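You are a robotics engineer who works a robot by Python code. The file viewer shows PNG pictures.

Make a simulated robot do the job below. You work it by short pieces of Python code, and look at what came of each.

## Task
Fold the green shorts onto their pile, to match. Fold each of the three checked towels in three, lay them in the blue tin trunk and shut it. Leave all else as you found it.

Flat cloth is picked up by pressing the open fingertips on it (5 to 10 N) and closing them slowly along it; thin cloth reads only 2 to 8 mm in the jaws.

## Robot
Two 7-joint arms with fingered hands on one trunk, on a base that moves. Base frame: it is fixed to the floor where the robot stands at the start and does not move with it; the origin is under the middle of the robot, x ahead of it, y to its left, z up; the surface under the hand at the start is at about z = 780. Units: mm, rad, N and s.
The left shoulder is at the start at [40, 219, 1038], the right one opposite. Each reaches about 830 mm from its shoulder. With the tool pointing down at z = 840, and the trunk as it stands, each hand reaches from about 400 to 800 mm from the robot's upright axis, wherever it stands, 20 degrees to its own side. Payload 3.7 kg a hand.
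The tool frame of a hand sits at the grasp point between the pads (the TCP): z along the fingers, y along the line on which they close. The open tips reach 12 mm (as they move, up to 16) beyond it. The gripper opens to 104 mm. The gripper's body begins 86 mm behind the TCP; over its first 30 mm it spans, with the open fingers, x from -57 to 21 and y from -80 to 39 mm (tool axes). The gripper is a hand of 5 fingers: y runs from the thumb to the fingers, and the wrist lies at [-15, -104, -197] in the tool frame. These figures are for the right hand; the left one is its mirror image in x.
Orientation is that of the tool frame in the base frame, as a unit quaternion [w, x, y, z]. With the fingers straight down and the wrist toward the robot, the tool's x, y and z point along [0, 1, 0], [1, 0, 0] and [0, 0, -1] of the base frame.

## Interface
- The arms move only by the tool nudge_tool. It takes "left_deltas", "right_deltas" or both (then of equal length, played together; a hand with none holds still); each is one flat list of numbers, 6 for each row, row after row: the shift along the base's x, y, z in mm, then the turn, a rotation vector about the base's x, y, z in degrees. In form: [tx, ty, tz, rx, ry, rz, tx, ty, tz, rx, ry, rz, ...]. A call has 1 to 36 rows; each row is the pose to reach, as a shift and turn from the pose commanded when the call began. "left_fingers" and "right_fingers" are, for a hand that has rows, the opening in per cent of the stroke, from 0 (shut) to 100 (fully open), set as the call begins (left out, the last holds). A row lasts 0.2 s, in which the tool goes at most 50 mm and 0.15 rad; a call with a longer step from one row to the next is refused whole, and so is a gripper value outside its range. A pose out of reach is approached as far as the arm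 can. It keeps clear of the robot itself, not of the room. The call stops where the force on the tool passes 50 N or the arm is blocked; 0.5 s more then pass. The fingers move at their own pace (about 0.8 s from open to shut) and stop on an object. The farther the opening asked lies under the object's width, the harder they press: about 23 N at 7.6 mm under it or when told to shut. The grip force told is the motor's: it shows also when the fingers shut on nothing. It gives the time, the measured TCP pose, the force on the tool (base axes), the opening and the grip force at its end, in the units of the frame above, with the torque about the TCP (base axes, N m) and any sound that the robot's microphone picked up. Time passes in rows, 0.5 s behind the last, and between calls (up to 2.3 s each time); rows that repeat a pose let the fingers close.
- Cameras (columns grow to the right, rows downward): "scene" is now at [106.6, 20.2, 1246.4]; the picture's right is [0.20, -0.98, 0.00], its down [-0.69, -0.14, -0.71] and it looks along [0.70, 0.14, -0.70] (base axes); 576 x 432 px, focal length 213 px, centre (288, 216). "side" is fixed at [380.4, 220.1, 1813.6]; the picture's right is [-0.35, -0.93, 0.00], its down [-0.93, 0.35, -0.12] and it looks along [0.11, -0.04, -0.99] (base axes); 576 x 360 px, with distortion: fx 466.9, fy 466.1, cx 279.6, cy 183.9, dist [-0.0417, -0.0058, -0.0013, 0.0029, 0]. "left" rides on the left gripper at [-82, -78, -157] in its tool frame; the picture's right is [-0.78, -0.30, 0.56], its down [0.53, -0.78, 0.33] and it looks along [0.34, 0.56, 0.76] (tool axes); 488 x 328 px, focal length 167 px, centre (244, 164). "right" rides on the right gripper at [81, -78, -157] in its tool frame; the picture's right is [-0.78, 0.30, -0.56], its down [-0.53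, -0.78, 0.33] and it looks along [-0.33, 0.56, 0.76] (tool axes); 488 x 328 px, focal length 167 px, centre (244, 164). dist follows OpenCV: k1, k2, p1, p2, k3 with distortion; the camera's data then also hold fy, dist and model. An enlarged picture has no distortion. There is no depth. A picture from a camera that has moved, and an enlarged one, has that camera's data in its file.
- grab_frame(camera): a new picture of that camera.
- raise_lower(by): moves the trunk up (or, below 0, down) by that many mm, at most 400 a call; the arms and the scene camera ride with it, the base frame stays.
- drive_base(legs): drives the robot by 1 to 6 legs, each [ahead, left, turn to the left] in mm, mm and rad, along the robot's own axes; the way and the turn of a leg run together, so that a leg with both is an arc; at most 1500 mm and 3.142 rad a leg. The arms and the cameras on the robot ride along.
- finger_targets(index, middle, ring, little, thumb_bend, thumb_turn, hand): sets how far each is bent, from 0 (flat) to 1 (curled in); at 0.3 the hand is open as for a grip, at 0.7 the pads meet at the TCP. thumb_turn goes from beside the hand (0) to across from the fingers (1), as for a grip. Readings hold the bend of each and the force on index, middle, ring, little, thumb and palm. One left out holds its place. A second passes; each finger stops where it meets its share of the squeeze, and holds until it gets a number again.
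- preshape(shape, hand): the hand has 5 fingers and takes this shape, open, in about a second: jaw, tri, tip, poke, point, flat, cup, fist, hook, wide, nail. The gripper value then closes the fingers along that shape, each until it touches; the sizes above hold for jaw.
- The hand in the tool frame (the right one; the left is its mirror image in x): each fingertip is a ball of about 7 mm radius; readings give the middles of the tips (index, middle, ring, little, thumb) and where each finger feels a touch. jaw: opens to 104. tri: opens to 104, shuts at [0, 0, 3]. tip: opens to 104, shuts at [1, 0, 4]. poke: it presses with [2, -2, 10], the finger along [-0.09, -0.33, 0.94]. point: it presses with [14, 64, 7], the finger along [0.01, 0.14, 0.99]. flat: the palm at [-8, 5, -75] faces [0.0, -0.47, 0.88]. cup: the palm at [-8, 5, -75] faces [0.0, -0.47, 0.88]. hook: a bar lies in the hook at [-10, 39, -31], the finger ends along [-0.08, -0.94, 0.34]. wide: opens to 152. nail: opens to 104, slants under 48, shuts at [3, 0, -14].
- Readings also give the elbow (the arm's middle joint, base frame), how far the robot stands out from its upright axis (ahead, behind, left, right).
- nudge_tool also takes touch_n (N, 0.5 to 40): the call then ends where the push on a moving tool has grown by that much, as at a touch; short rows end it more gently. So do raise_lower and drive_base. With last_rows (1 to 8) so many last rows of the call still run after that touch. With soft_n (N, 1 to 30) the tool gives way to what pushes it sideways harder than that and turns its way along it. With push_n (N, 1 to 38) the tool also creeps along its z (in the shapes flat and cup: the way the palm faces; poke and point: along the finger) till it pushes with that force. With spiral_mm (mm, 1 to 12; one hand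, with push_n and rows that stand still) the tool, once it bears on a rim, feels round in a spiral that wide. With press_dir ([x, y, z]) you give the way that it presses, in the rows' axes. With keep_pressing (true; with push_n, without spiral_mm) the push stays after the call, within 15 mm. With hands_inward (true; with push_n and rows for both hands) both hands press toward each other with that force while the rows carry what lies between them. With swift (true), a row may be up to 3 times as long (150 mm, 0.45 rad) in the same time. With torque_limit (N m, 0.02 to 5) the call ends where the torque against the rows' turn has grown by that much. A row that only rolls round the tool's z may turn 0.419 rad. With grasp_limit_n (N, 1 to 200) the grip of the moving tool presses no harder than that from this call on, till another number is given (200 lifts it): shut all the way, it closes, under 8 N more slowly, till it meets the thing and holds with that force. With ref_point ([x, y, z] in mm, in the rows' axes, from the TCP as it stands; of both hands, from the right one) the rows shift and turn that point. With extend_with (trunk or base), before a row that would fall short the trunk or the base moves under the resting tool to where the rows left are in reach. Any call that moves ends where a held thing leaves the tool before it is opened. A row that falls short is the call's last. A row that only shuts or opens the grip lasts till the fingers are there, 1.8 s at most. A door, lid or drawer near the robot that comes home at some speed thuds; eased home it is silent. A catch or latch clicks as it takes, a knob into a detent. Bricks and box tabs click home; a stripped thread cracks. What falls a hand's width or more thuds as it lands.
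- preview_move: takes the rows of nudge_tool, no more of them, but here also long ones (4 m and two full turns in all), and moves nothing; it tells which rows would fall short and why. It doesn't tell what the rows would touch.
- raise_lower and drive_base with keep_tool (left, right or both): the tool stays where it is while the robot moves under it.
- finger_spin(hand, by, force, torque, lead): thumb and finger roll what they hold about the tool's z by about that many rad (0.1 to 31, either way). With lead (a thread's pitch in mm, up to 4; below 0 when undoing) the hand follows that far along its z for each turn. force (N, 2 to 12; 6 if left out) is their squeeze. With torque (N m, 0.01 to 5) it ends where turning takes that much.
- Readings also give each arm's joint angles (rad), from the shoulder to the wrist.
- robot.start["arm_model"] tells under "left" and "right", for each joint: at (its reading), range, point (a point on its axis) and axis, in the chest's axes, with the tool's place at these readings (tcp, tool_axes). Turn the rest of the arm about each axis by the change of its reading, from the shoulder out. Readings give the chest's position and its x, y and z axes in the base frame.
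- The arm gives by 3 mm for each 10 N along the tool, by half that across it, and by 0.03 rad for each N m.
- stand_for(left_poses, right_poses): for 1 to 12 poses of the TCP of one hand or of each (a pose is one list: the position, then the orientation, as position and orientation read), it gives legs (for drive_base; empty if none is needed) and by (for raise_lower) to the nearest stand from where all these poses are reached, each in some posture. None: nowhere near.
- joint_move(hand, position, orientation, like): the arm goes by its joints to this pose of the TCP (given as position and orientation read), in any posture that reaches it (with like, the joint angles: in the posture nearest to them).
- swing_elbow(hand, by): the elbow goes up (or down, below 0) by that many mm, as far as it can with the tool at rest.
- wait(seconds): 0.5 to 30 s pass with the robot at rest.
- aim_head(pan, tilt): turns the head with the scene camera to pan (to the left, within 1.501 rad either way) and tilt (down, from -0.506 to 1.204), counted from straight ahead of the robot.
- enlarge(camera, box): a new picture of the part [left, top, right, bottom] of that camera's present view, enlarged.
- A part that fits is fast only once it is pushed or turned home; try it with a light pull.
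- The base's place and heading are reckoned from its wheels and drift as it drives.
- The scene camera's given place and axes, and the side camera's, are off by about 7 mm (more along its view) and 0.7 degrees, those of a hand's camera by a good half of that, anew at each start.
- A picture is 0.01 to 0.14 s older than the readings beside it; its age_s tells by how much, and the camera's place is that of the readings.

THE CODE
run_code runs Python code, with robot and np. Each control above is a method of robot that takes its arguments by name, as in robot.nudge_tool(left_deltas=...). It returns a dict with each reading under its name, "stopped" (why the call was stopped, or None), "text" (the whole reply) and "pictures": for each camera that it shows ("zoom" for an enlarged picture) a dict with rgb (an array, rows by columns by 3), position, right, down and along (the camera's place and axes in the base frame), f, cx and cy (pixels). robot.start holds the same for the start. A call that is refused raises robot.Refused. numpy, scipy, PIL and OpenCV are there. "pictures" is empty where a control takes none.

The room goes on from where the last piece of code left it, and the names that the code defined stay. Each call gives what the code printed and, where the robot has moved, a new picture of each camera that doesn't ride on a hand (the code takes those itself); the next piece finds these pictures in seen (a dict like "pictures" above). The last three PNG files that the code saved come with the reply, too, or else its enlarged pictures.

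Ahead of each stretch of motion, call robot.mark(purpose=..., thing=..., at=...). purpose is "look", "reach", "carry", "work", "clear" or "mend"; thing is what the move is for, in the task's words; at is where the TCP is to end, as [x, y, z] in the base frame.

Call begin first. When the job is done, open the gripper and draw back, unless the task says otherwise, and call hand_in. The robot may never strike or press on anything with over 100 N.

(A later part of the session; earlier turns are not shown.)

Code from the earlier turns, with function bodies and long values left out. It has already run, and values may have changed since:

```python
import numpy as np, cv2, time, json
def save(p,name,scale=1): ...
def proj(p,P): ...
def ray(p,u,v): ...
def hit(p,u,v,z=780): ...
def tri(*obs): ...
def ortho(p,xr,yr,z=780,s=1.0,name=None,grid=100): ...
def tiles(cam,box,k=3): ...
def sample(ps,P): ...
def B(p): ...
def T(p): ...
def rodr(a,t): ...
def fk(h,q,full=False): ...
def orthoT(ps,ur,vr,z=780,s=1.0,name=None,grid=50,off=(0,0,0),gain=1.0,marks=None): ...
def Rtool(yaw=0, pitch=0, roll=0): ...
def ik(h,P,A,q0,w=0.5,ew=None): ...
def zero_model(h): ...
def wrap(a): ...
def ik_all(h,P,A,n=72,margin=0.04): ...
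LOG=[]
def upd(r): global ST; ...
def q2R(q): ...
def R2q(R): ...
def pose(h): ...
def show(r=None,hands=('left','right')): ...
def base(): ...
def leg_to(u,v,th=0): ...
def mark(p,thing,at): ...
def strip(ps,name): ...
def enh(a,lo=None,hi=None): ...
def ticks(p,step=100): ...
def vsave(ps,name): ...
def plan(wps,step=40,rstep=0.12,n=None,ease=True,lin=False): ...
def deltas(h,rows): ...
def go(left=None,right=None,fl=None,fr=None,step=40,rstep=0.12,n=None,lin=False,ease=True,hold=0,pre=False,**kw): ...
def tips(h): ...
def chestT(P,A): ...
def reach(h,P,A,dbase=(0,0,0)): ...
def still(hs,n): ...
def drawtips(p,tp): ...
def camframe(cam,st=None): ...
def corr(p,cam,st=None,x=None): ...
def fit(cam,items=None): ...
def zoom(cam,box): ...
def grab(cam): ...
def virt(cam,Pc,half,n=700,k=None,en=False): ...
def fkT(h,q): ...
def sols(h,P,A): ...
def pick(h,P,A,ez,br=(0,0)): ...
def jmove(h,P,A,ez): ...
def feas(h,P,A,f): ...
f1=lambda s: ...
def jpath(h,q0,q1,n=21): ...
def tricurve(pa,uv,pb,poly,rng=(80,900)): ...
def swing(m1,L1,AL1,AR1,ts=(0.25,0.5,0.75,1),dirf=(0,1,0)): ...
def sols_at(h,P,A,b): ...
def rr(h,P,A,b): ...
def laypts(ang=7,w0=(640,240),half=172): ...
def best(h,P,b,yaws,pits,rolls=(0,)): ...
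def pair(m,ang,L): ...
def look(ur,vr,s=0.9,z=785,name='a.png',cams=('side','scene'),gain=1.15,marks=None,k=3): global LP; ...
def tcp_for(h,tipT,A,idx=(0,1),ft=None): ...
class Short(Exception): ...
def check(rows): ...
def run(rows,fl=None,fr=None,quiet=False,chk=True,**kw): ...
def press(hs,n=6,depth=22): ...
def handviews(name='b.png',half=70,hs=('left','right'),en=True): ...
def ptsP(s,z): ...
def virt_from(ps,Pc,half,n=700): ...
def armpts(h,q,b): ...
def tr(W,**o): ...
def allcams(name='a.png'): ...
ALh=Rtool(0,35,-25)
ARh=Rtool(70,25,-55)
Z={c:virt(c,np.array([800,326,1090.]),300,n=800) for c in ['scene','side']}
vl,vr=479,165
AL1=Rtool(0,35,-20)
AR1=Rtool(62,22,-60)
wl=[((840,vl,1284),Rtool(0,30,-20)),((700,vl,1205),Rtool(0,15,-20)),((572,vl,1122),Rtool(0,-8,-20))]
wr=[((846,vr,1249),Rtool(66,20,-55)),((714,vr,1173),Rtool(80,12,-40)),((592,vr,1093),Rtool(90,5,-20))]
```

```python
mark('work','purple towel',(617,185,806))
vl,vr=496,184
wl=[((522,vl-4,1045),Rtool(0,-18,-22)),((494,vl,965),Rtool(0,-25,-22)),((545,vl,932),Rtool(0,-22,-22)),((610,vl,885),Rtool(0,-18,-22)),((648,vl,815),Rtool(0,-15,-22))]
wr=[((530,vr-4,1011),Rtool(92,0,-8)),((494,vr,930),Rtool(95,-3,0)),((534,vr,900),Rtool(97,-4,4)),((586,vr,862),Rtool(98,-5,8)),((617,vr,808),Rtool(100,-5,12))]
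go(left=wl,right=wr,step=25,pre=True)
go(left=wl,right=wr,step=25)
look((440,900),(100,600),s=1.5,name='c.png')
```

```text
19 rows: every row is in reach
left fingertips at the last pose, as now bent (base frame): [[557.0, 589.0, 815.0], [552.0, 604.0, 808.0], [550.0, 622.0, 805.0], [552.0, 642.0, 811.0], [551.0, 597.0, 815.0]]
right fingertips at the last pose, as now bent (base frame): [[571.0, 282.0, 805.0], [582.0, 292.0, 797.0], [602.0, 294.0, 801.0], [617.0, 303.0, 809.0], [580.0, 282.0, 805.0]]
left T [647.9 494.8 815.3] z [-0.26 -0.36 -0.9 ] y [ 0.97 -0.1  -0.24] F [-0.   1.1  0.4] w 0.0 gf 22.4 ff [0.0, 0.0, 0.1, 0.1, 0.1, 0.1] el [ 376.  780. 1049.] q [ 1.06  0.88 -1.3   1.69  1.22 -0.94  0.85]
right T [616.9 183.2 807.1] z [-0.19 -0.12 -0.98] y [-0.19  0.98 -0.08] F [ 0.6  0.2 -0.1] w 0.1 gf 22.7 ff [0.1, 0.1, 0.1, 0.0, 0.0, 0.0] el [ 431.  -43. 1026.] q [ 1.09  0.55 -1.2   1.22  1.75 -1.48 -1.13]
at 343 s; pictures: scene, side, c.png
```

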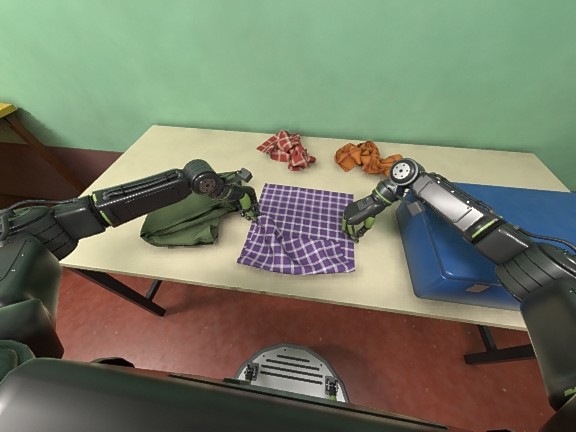

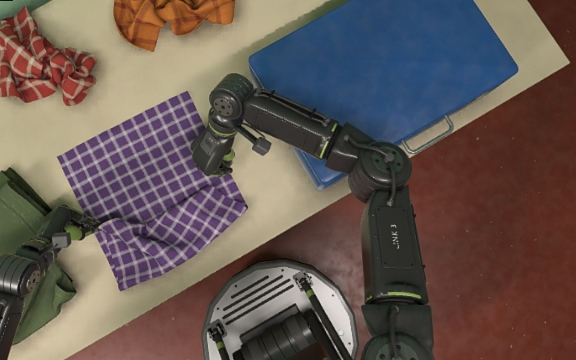

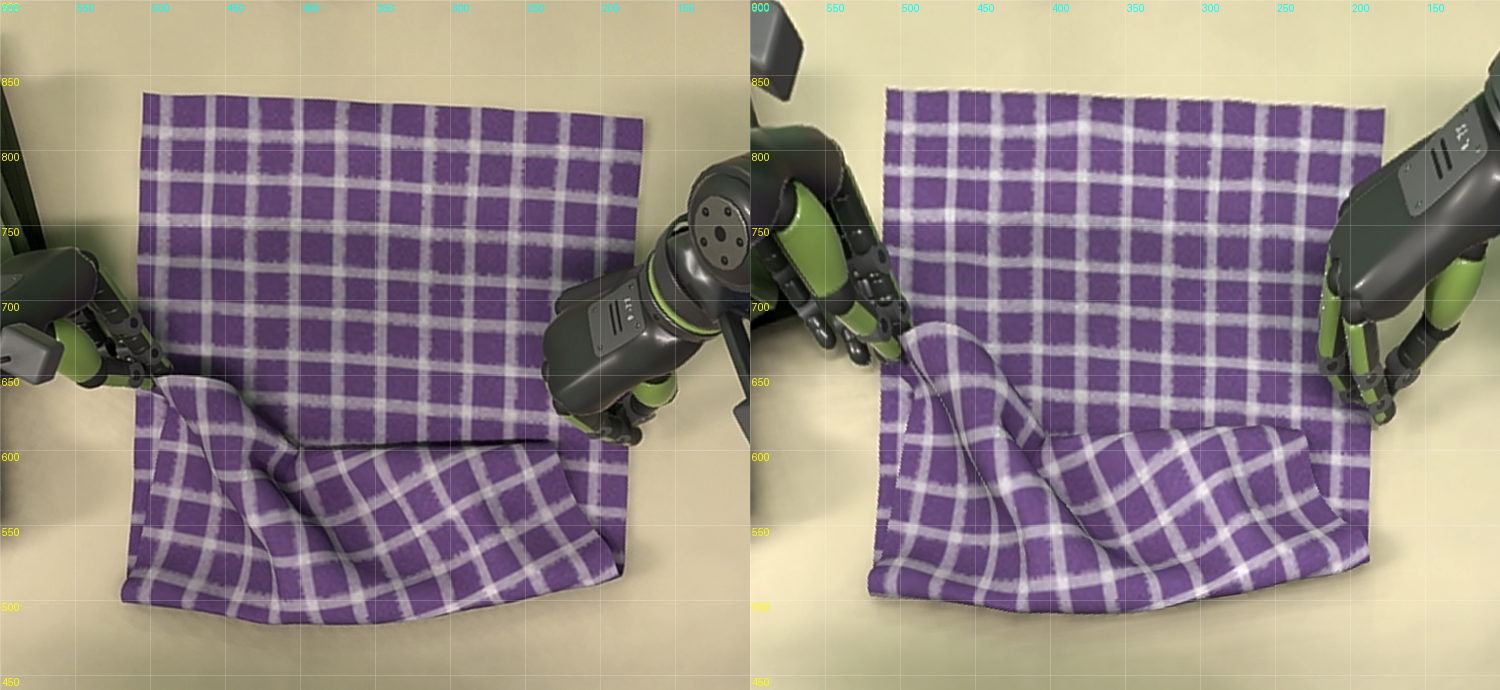

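```python
look((470,700),(150,540),s=2.3,name='c.png',cams=('side','scene'))
vsave([virt('right',np.array([580,250,790.]),90,n=800,en=True),virt('left',np.array([610,400,790.]),140,n=800,en=True)],'b.png')
for L_ in LOG[-4:]: print(L_['time_s'],T(L_['left_ft_force']).round(1),T(L_['right_ft_force']).round(1),L_['stopped'])
```

```text
329.4 [ 0.  -2.2 -0.5] [-0.1  2.5 -0.4] None
332.6 [ 0.  -2.8  0. ] [-0.1  2.9  0.6] None
337.4 [ 0.1 -3.1 -0.4] [-0.7  3.1  1.2] None
342.8 [-0.   1.1  0.4] [ 0.6  0.2 -0.1] None
at 343 s; pictures: c.png, b.png
```

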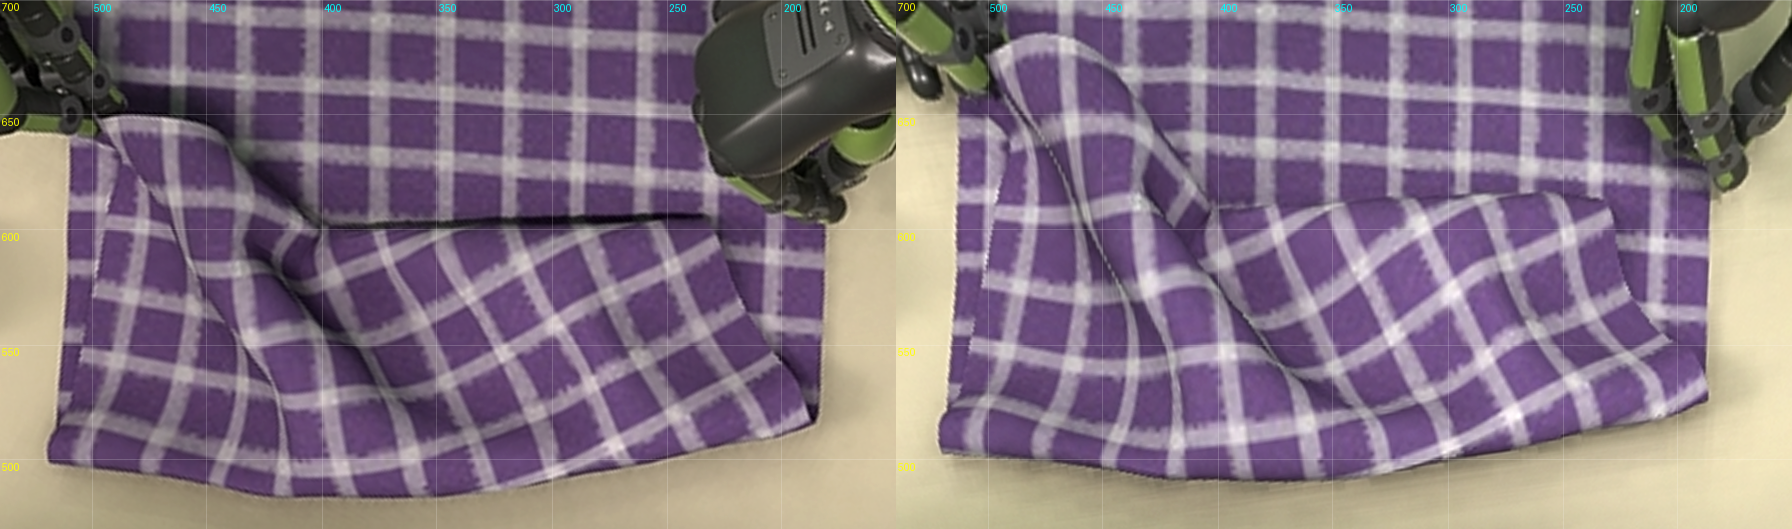

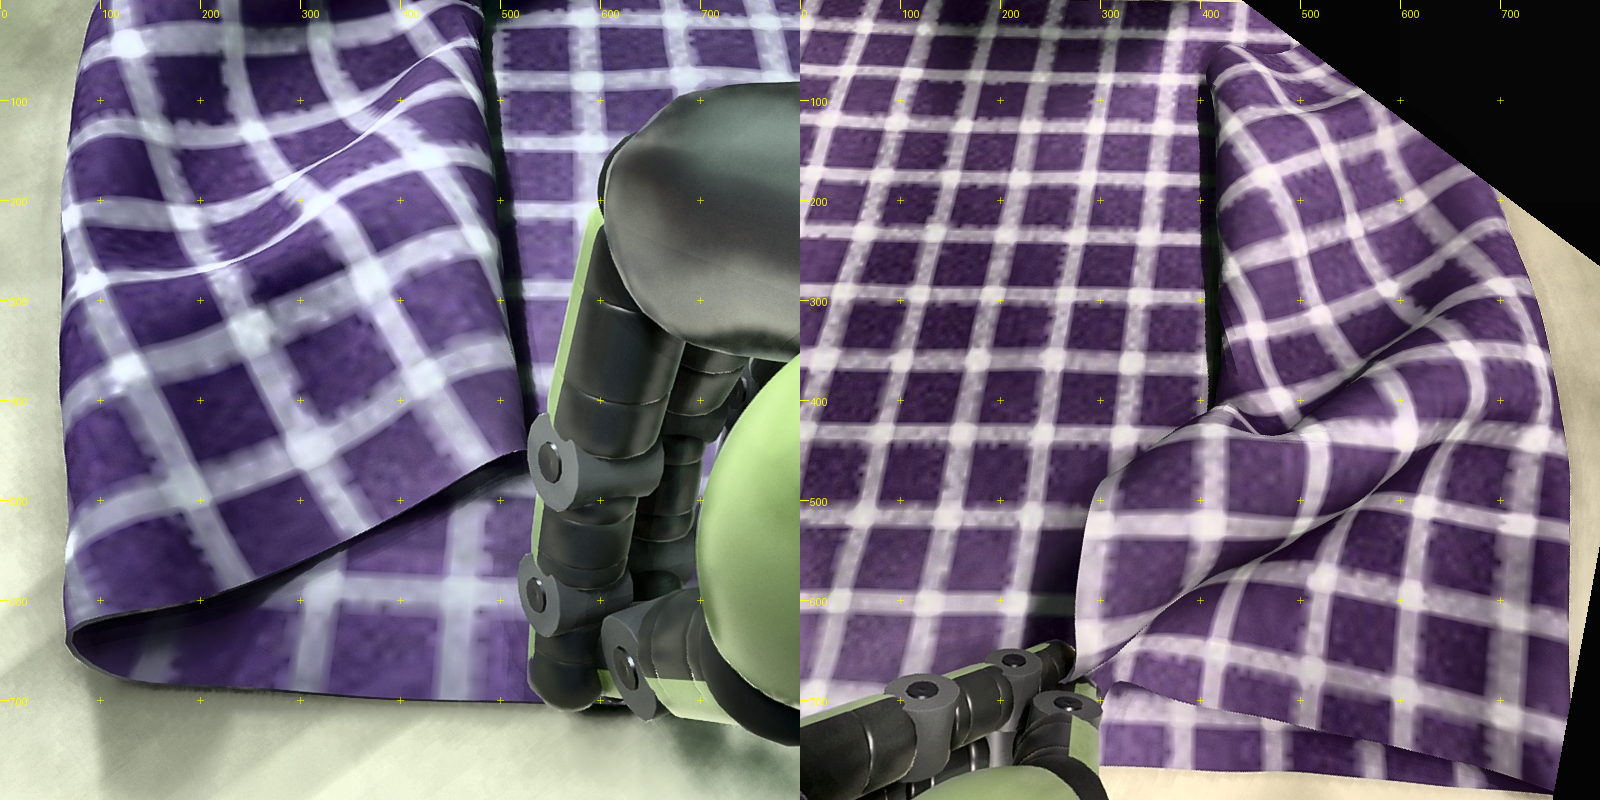

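```python
mark('mend','far corners of the purple towel',(806,483,806))
A0=Rtool(-2.5,4,0)
go(left=[((660,492,850),Rtool(0,-10,-14)),((760,485,850),Rtool(-2,2,-3)),((806,483,808),A0)],
   right=[((640,188,850),Rtool(85,-4,8)),((745,192,850),Rtool(20,2,0)),((791,194,808),A0)],fl=35,fr=35,step=35,rstep=0.14)
print(tips('left').round(),tips('right').round())
vsave([drawtips(virt(h,pose(h)[0]-[0,0,15],60,n=700,en=True),tips(h)) for h in ('left','right')],'b.png')
look((440,900),(100,600),s=1.5,name='c.png',marks=None)
```

```text
left T [804.8 483.  810.8] z [ 0.07 -0.01 -1.  ] y [ 1.   -0.04  0.07] F [-0.1  0.1 -0.4] w 36.3 gf 0.0 ff [0.0, 0.0, 0.0, 0.0, 0.0, 0.1] el [ 455.  682. 1046.] q [ 1.2   0.49 -1.42  1.22  0.73 -0.91  0.9 ]
right T [791.4 193.1 807.2] z [ 0.06  0.01 -1.  ] y [ 1.   -0.04  0.06] F [0.3 0.1 0.6] w 36.5 gf 0.0 ff [0.1, 0.0, 0.0, 0.1, 0.0, 0.0] el [ 446.   -7. 1011.] q [ 1.07  0.43 -1.21  1.27  0.55 -1.08  0.95]
[[829. 476. 809.]
 [831. 493. 808.]
 [832. 509. 813.]
 [834. 525. 825.]
 [777. 485. 806.]] [[816. 199. 805.]
 [817. 181. 805.]
 [816. 164. 809.]
 [817. 149. 821.]
 [766. 194. 803.]]
at 346 s; pictures: scene, side, b.png, c.png
```

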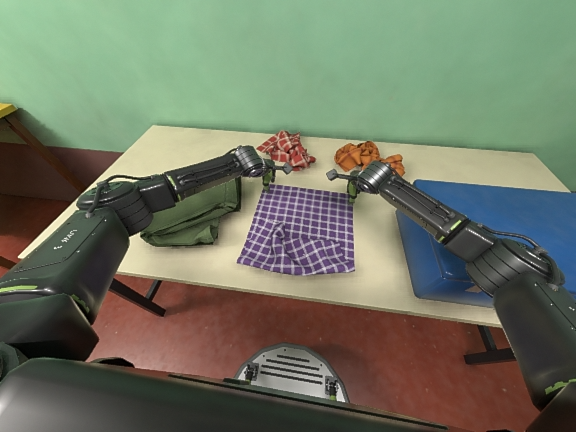

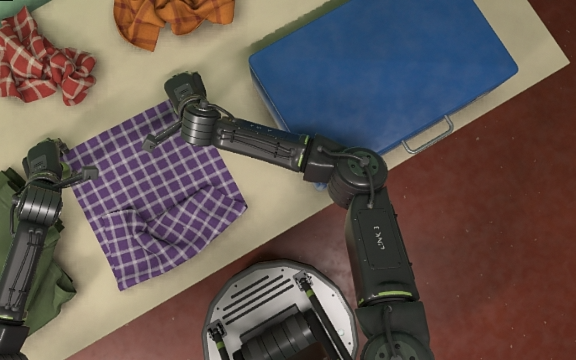

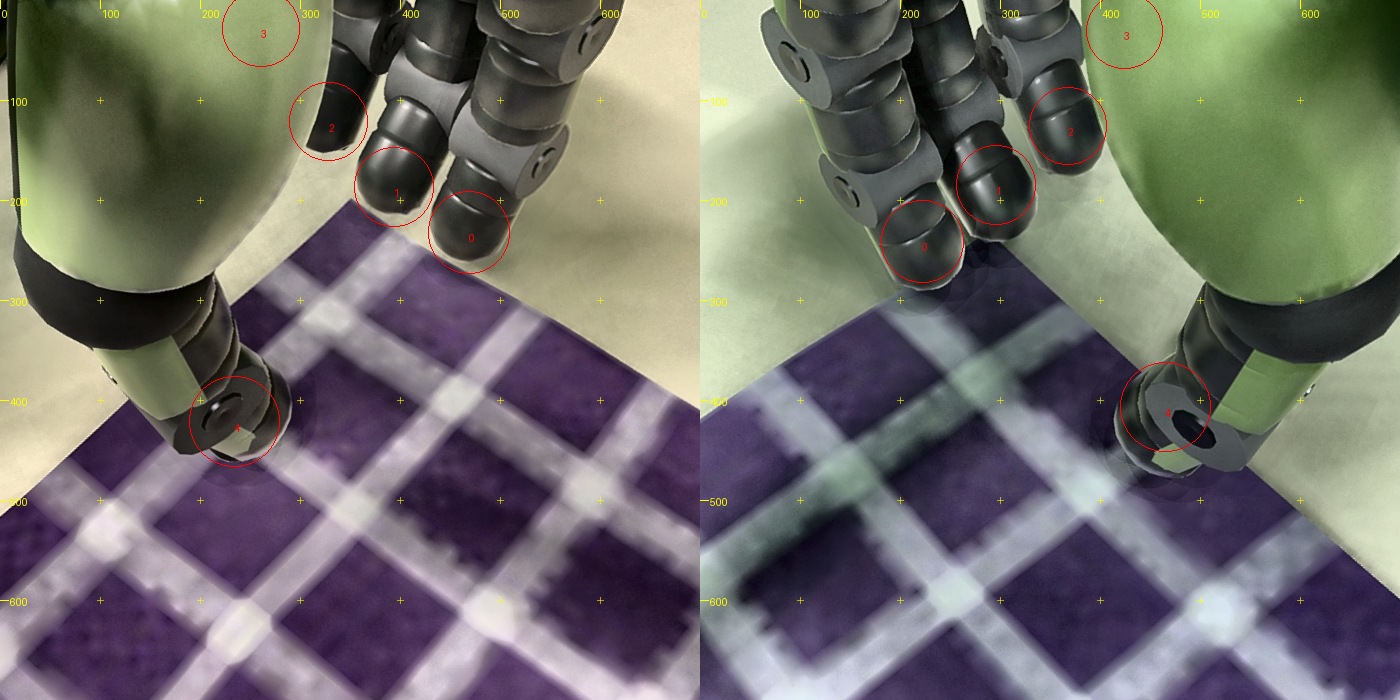

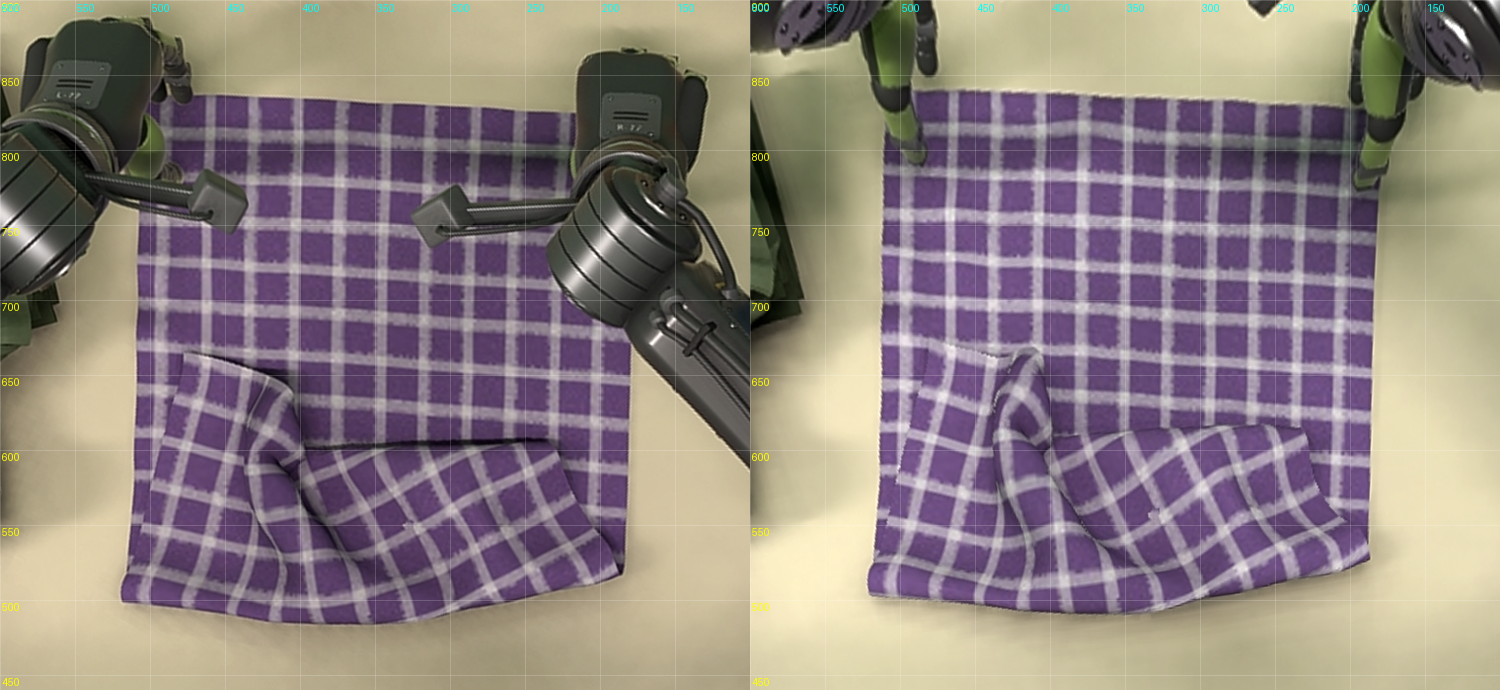

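```python
VL=virt('left',pose('left')[0]-[0,0,15],60,n=700);VR=virt('right',pose('right')[0]-[0,0,15],60,n=700)
for uv in [(348,198),(540,315),(130,395)]: print('L',T(hit(VL,*uv,783)).round())
for uv in [(283,236),(185,300),(60,370),(400,325),(630,515)]: print('R',T(hit(VR,*uv,783)).round())
```

```text
L [842. 512. 783.]
L [840. 465. 783.]
L [780. 514. 783.]
R [825. 178. 783.]
R [826. 202. 783.]
R [830. 228. 783.]
R [794. 178. 783.]
R [740. 180. 783.]
at 346 s; pictures: 2010_zoom.png, 2011_zoom.png, 2012_zoom.png
```

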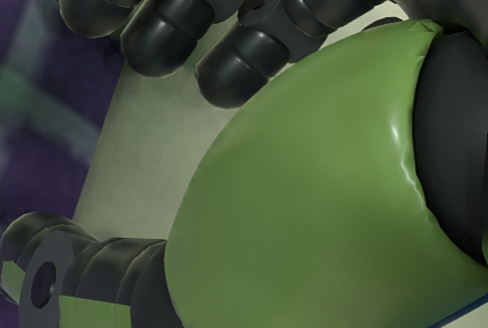

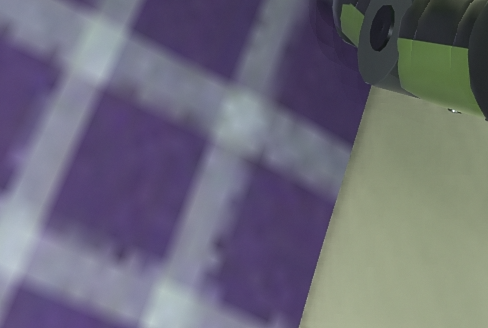

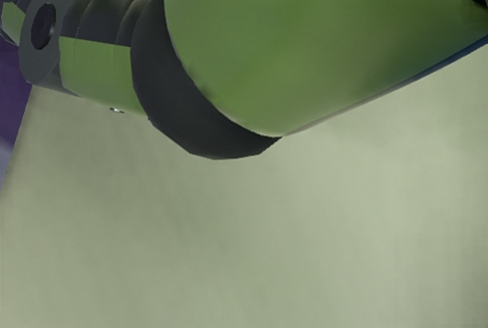

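```python
A0=Rtool(-2.5,2,0)
def tent(tl,tr_,n1=5,n2=9,pn=7):
    rows={}
    if tl is not None: rows['left']=[tl]*n1
    if tr_ is not None: rows['right']=[tr_]*n1
    run(rows,push_n=pn,chk=False,quiet=True)
    hs=list(rows)
    print({h:pose(h)[0].round(1) for h in hs})
    run(still(hs,n2),fl=0 if 'left' in hs else None,fr=0 if 'right' in hs else None,push_n=pn,chk=False)
tent((np.array([807,486,803.]),A0),(np.array([792,199,803.]),A0))
PL,PR=pose('left')[0],pose('right')[0]
go(left=[((PL[0]-3,PL[1]-1,860),None)],right=[((PR[0]-3,PR[1]+1,860),None)],step=25)
handviews(name='b.png',half=70)
```

```text
{'left': array([807.4, 486.9, 792.5]), 'right': array([792.2, 199.1, 793.4])}
left T [808.6 485.6 792.8] z [ 0.03 -0.   -1.  ] y [ 1.   -0.04  0.03] F [-1.   0.4  6.8] w 0.0 gf 22.4 ff [0.1, 0.0, 0.0, 0.0, 0.2, 0.0] el [ 458.  666. 1044.] q [ 1.19  0.45 -1.42  1.11  0.78 -0.88  0.83]
right T [792.3 199.4 790.3] z [ 0.04 -0.01 -1.  ] y [ 1.   -0.05  0.04] F [-1.5 -1.6  7. ] w 0.2 gf 23.2 ff [0.1, 0.0, 0.0, 0.0, 0.0, 0.0] el [ 451.    7. 1009.] q [ 1.06  0.38 -1.22  1.18  0.55 -1.06  0.93]
STOPPED: stopped in row 3 (right hand): the held thing left the tool; the commanded pose is now the measured one
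left T [809.3 488.  806.2] z [ 0.03 -0.   -1.  ] y [ 1.   -0.04  0.03] F [-0.1 -0.3  1. ] w 0.0 gf 22.8 ff [0.1, 0.1, 0.1, 0.0, 0.0, 0.1] el [ 458.  669. 1047.] q [ 1.2   0.47 -1.39  1.15  0.78 -0.92  0.82]
right T [793.6 199.8 802.6] z [ 0.03 -0.01 -1.  ] y [ 1.   -0.05  0.03] F [0.5 0.  0.3] w 0.2 gf 23.1 ff [0.0, 0.0, 0.0, 0.0, 0.0, 0.0] el [ 450.    6. 1011.] q [ 1.07  0.39 -1.2   1.22  0.55 -1.11  0.92]
['stopped in row 3 (right hand): the held thing left the tool; the commanded pose is now the measured one']
Traceback (most recent call last):
  File "code118", line 13, in <module>
    go(left=[((PL[0]-3,PL[1]-1,860),None)],right=[((PR[0]-3,PR[1]+1,860),None)],step=25)
    ~~^^^^^^^^^^^^^^^^^^^^^^^^^^^^^^^^^^^^^^^^^^^^^^^^^^^^^^^^^^^^^^^^^^^^^^^^^^^^^^^^^^
  File "code14", line 51, in go
    return run(rows,fl,fr,**kw)
  File "code57", line 20, in run
    if bad: raise Short('move did not end as planned')
            ^^^^^^^^^^^^^^^^^^^^^^^^^^^^^^^^^^^^^^^^^^
Short: move did not end as planned
at 352 s; pictures: scene, side
```

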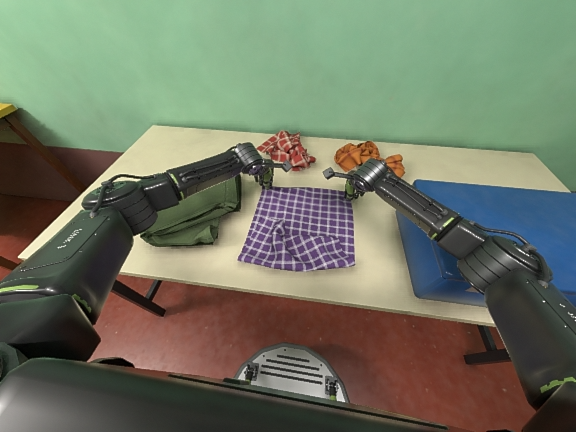

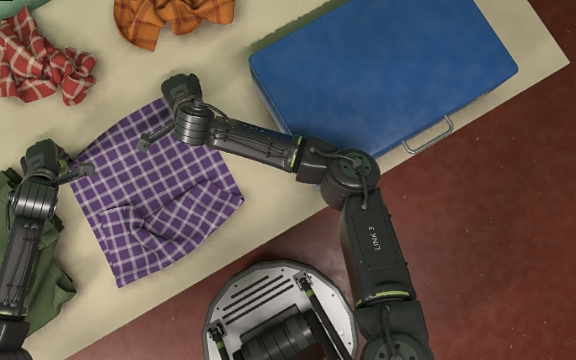

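```python
handviews(name='b.png',half=50)
look((700,900),(130,560),s=2,name='c.png')
```

```text
at 352 s; pictures: b.png, c.png
```

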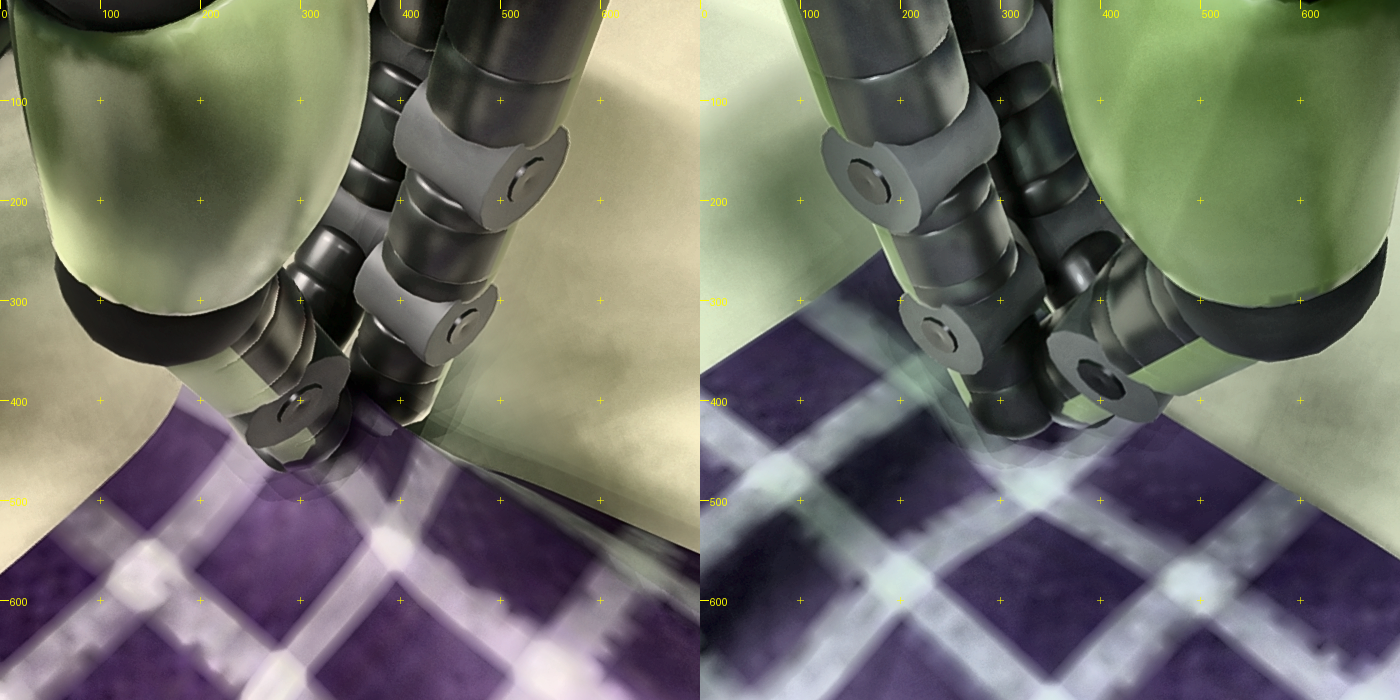

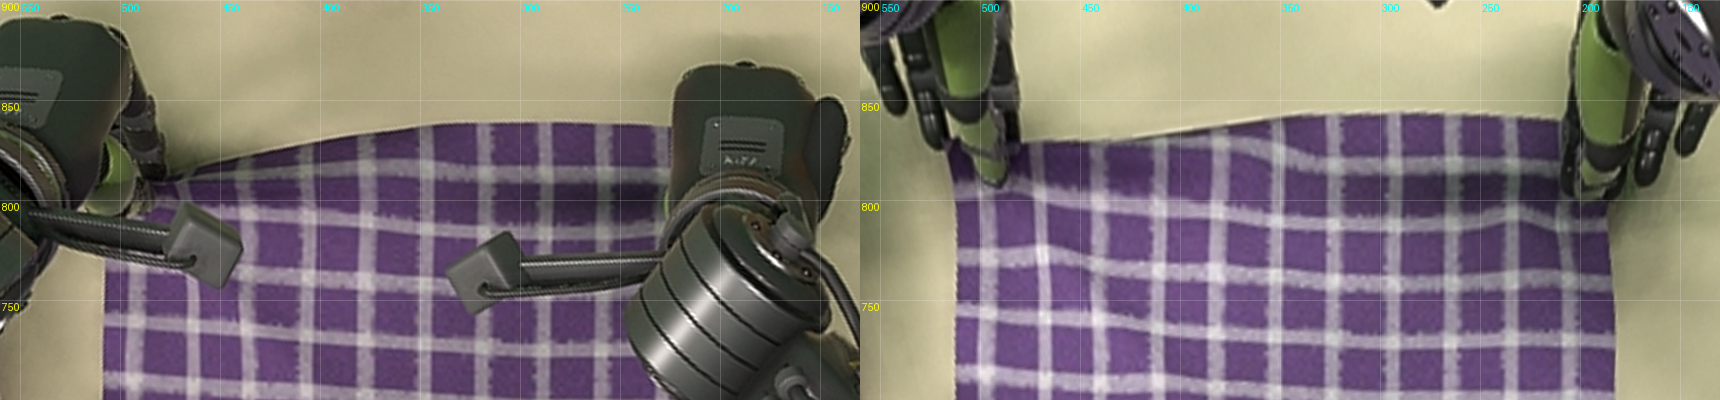

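```python
VR=virt('right',pose('right')[0],50,n=700)
for uv in [(2,372),(182,250),(470,398),(698,535)]: print('R',T(hit(VR,*uv,783)).round())
mark('mend','far right corner of the purple towel',(798,206,793))
A0r=Rtool(-2.5,1,0)
go(right=[((798,206,806),A0r)],fr=50,n=3,quiet=True)
print(tips('right').round())
tent(None,(np.array([798,206,801.]),A0r),n1=5,n2=10,pn=8)
handviews(name='b.png',half=50)
```

```text
R [842. 229. 783.]
R [840. 192. 783.]
R [784. 183. 783.]
R [744. 179. 783.]
[[828. 210. 804.]
 [830. 193. 804.]
 [828. 176. 808.]
 [830. 161. 820.]
 [764. 207. 803.]]
{'right': array([797.9, 206.1, 791.8])}
right T [798.2 205.7 791.8] z [ 0.01  0.01 -1.  ] y [ 1.   -0.04  0.01] F [ 0.7 -0.6  8.2] w 13.4 gf 0.1 ff [0.0, 0.0, 0.1, 0.0, 0.0, 0.0] el [ 454.   20. 1008.] q [ 1.07  0.34 -1.19  1.13  0.57 -1.07  0.89]
at 359 s; pictures: scene, side, b.png
```

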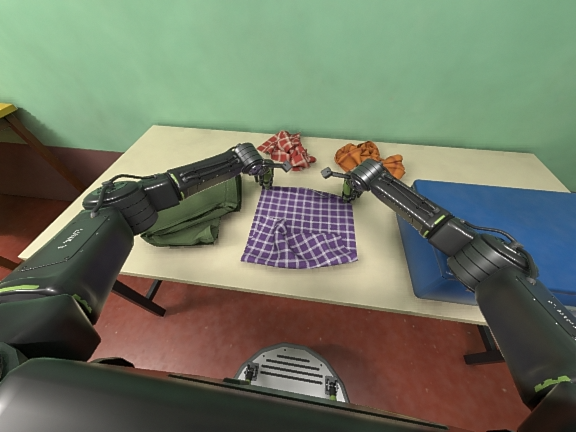

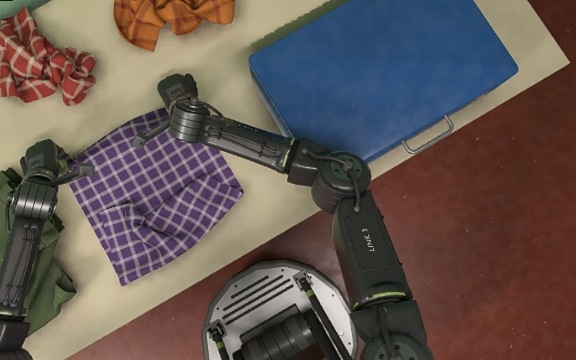

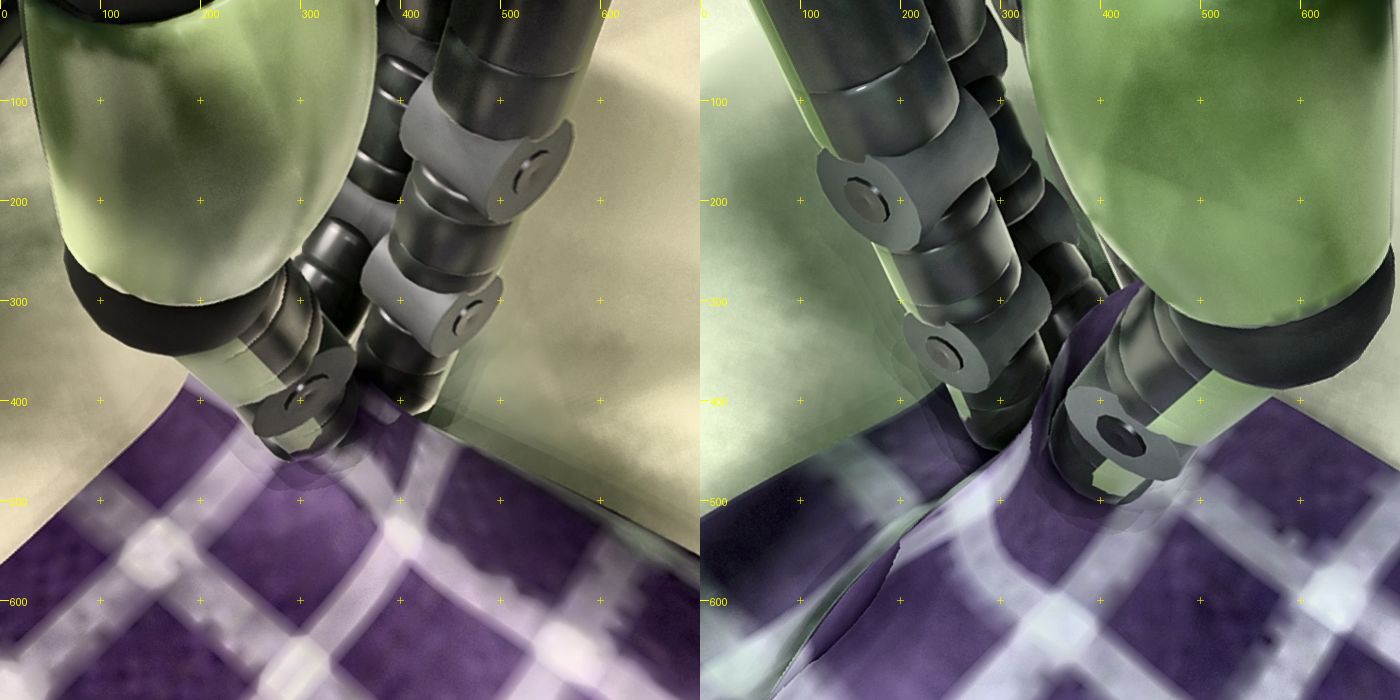

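```python
run(still(['right'],4),fr=0,push_n=8,chk=False)
handviews(name='a.png',half=50)
PL,PR=pose('left')[0],pose('right')[0]
mark('mend','purple towel',(800,206,880))
go(left=[((PL[0]-3,PL[1]-3,875),None)],right=[((PR[0]-3,PR[1]+2,870),None)],step=20)
handviews(name='b.png',half=70)
```

```text
right T [798.7 207.2 793.8] z [ 0.02  0.01 -1.  ] y [ 1.   -0.04  0.02] F [0.7 2.2 7.6] w 0.0 gf 22.9 ff [0.0, 0.1, 0.1, 0.1, 0.0, 0.1] el [ 453.   21. 1009.] q [ 1.07  0.34 -1.19  1.13  0.57 -1.07  0.89]
left T [802.7 485.5 875.5] z [ 0.03  0.   -1.  ] y [ 1.   -0.04  0.03] F [-0.3 -0.4  0.4] w 0.0 gf 23.0 ff [0.1, 0.1, 0.0, 0.0, 0.0, 0.0] el [ 462.  686. 1079.] q [ 1.3   0.52 -1.37  1.28  0.85 -1.06  0.82]
right T [796.1 208.8 862.3] z [ 0.01  0.01 -1.  ] y [ 1.   -0.05  0.01] F [-0.3 -0.   0. ] w 0.0 gf 23.5 ff [0.0, 0.1, 0.2, 0.0, 0.0, 0.0] el [ 463.    7. 1033.] q [ 1.15  0.38 -1.13  1.26  0.63 -1.24  0.87]
at 362 s; pictures: scene, side, a.png, b.png
```

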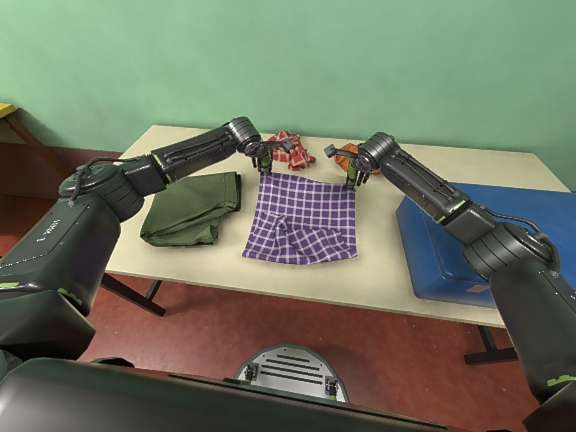

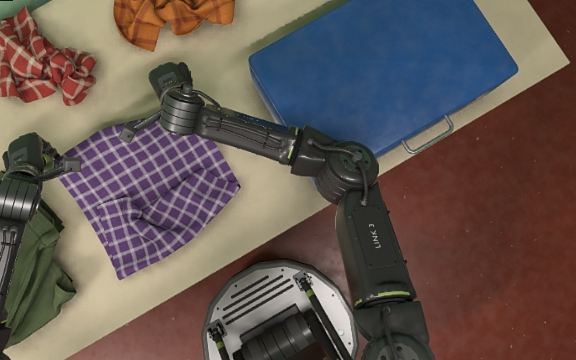

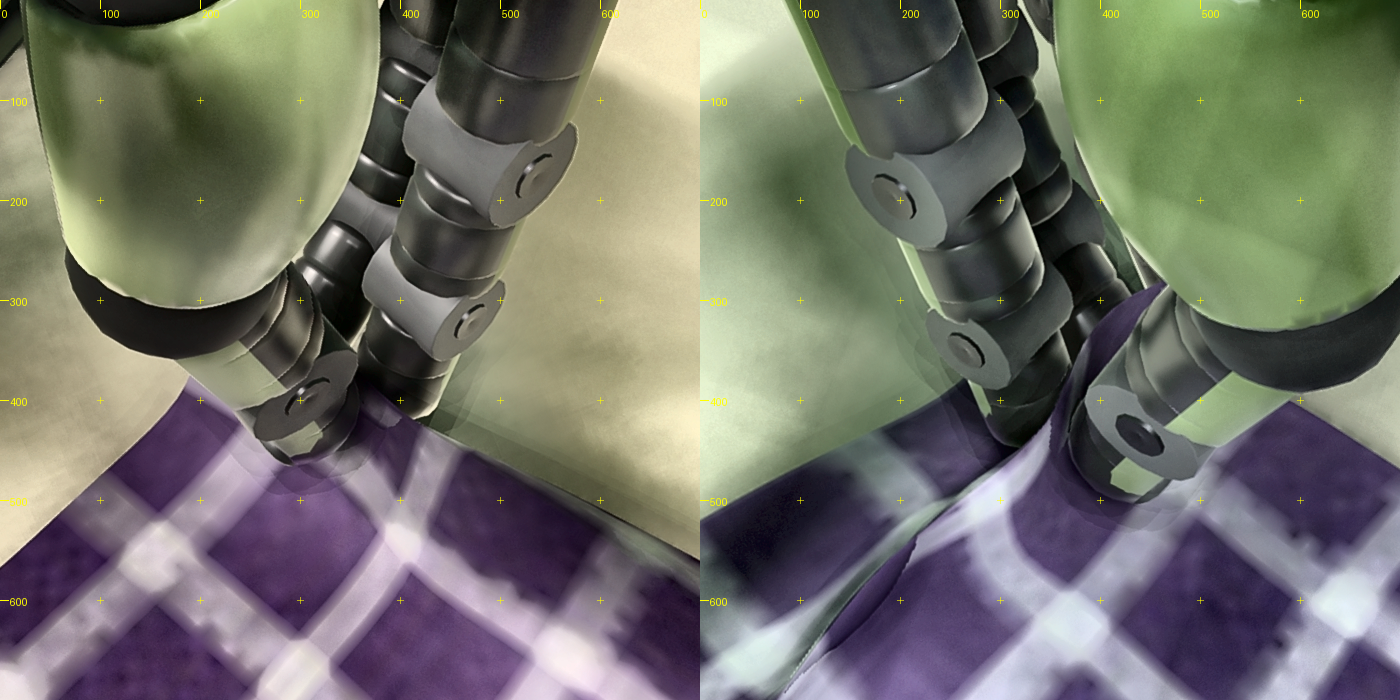

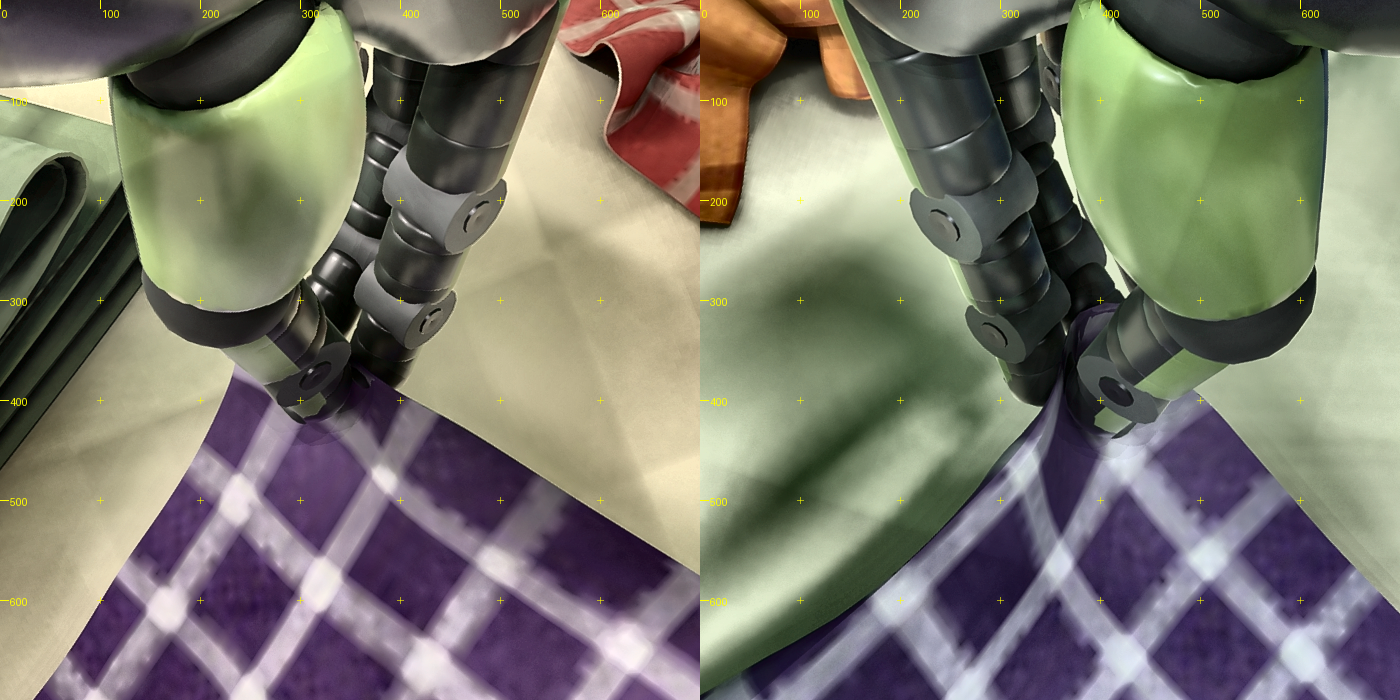

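```python
mark('mend','purple towel',(868,200,1250))
vl,vr=474,200
wl=[((790,482,1000),Rtool(-1,10,0)),((815,vl,1190),Rtool(0,28,0)),((868,vl,1270),Rtool(0,38,0))]
wr=[((788,207,982),Rtool(-1,10,0)),((815,vr,1170),Rtool(0,28,0)),((868,vr,1250),Rtool(0,38,0))]
go(left=wl,right=wr,step=30)
Z={c:virt(c,np.array([868,336,1030.]),280,n=800) for c in ['scene','side']}
vsave(list(Z.values()),'c.png')
```

```text
left T [ 867.6  471.3 1271.1] z [ 0.62  0.   -0.79] y [ 0.79 -0.    0.62] F [0.8 0.5 0.2] w 0.0 gf 23.2 ff [0.0, 0.0, 0.1, 0.0, 0.0, 0.0] el [ 472.  663. 1220.] q [ 1.78  0.42 -1.18  1.21  0.67 -1.11  0.79]
right T [ 867.7  199.3 1253.5] z [ 0.62 -0.   -0.78] y [0.78 0.01 0.62] F [ 0.7 -0.8 -0.5] w 0.0 gf 23.1 ff [0.0, 0.0, 0.1, 0.0, 0.0, 0.0] el [ 487.   13. 1183.] q [ 1.64  0.36 -0.98  1.25  0.5  -1.18  0.74]
at 375 s; pictures: scene, side, c.png
```

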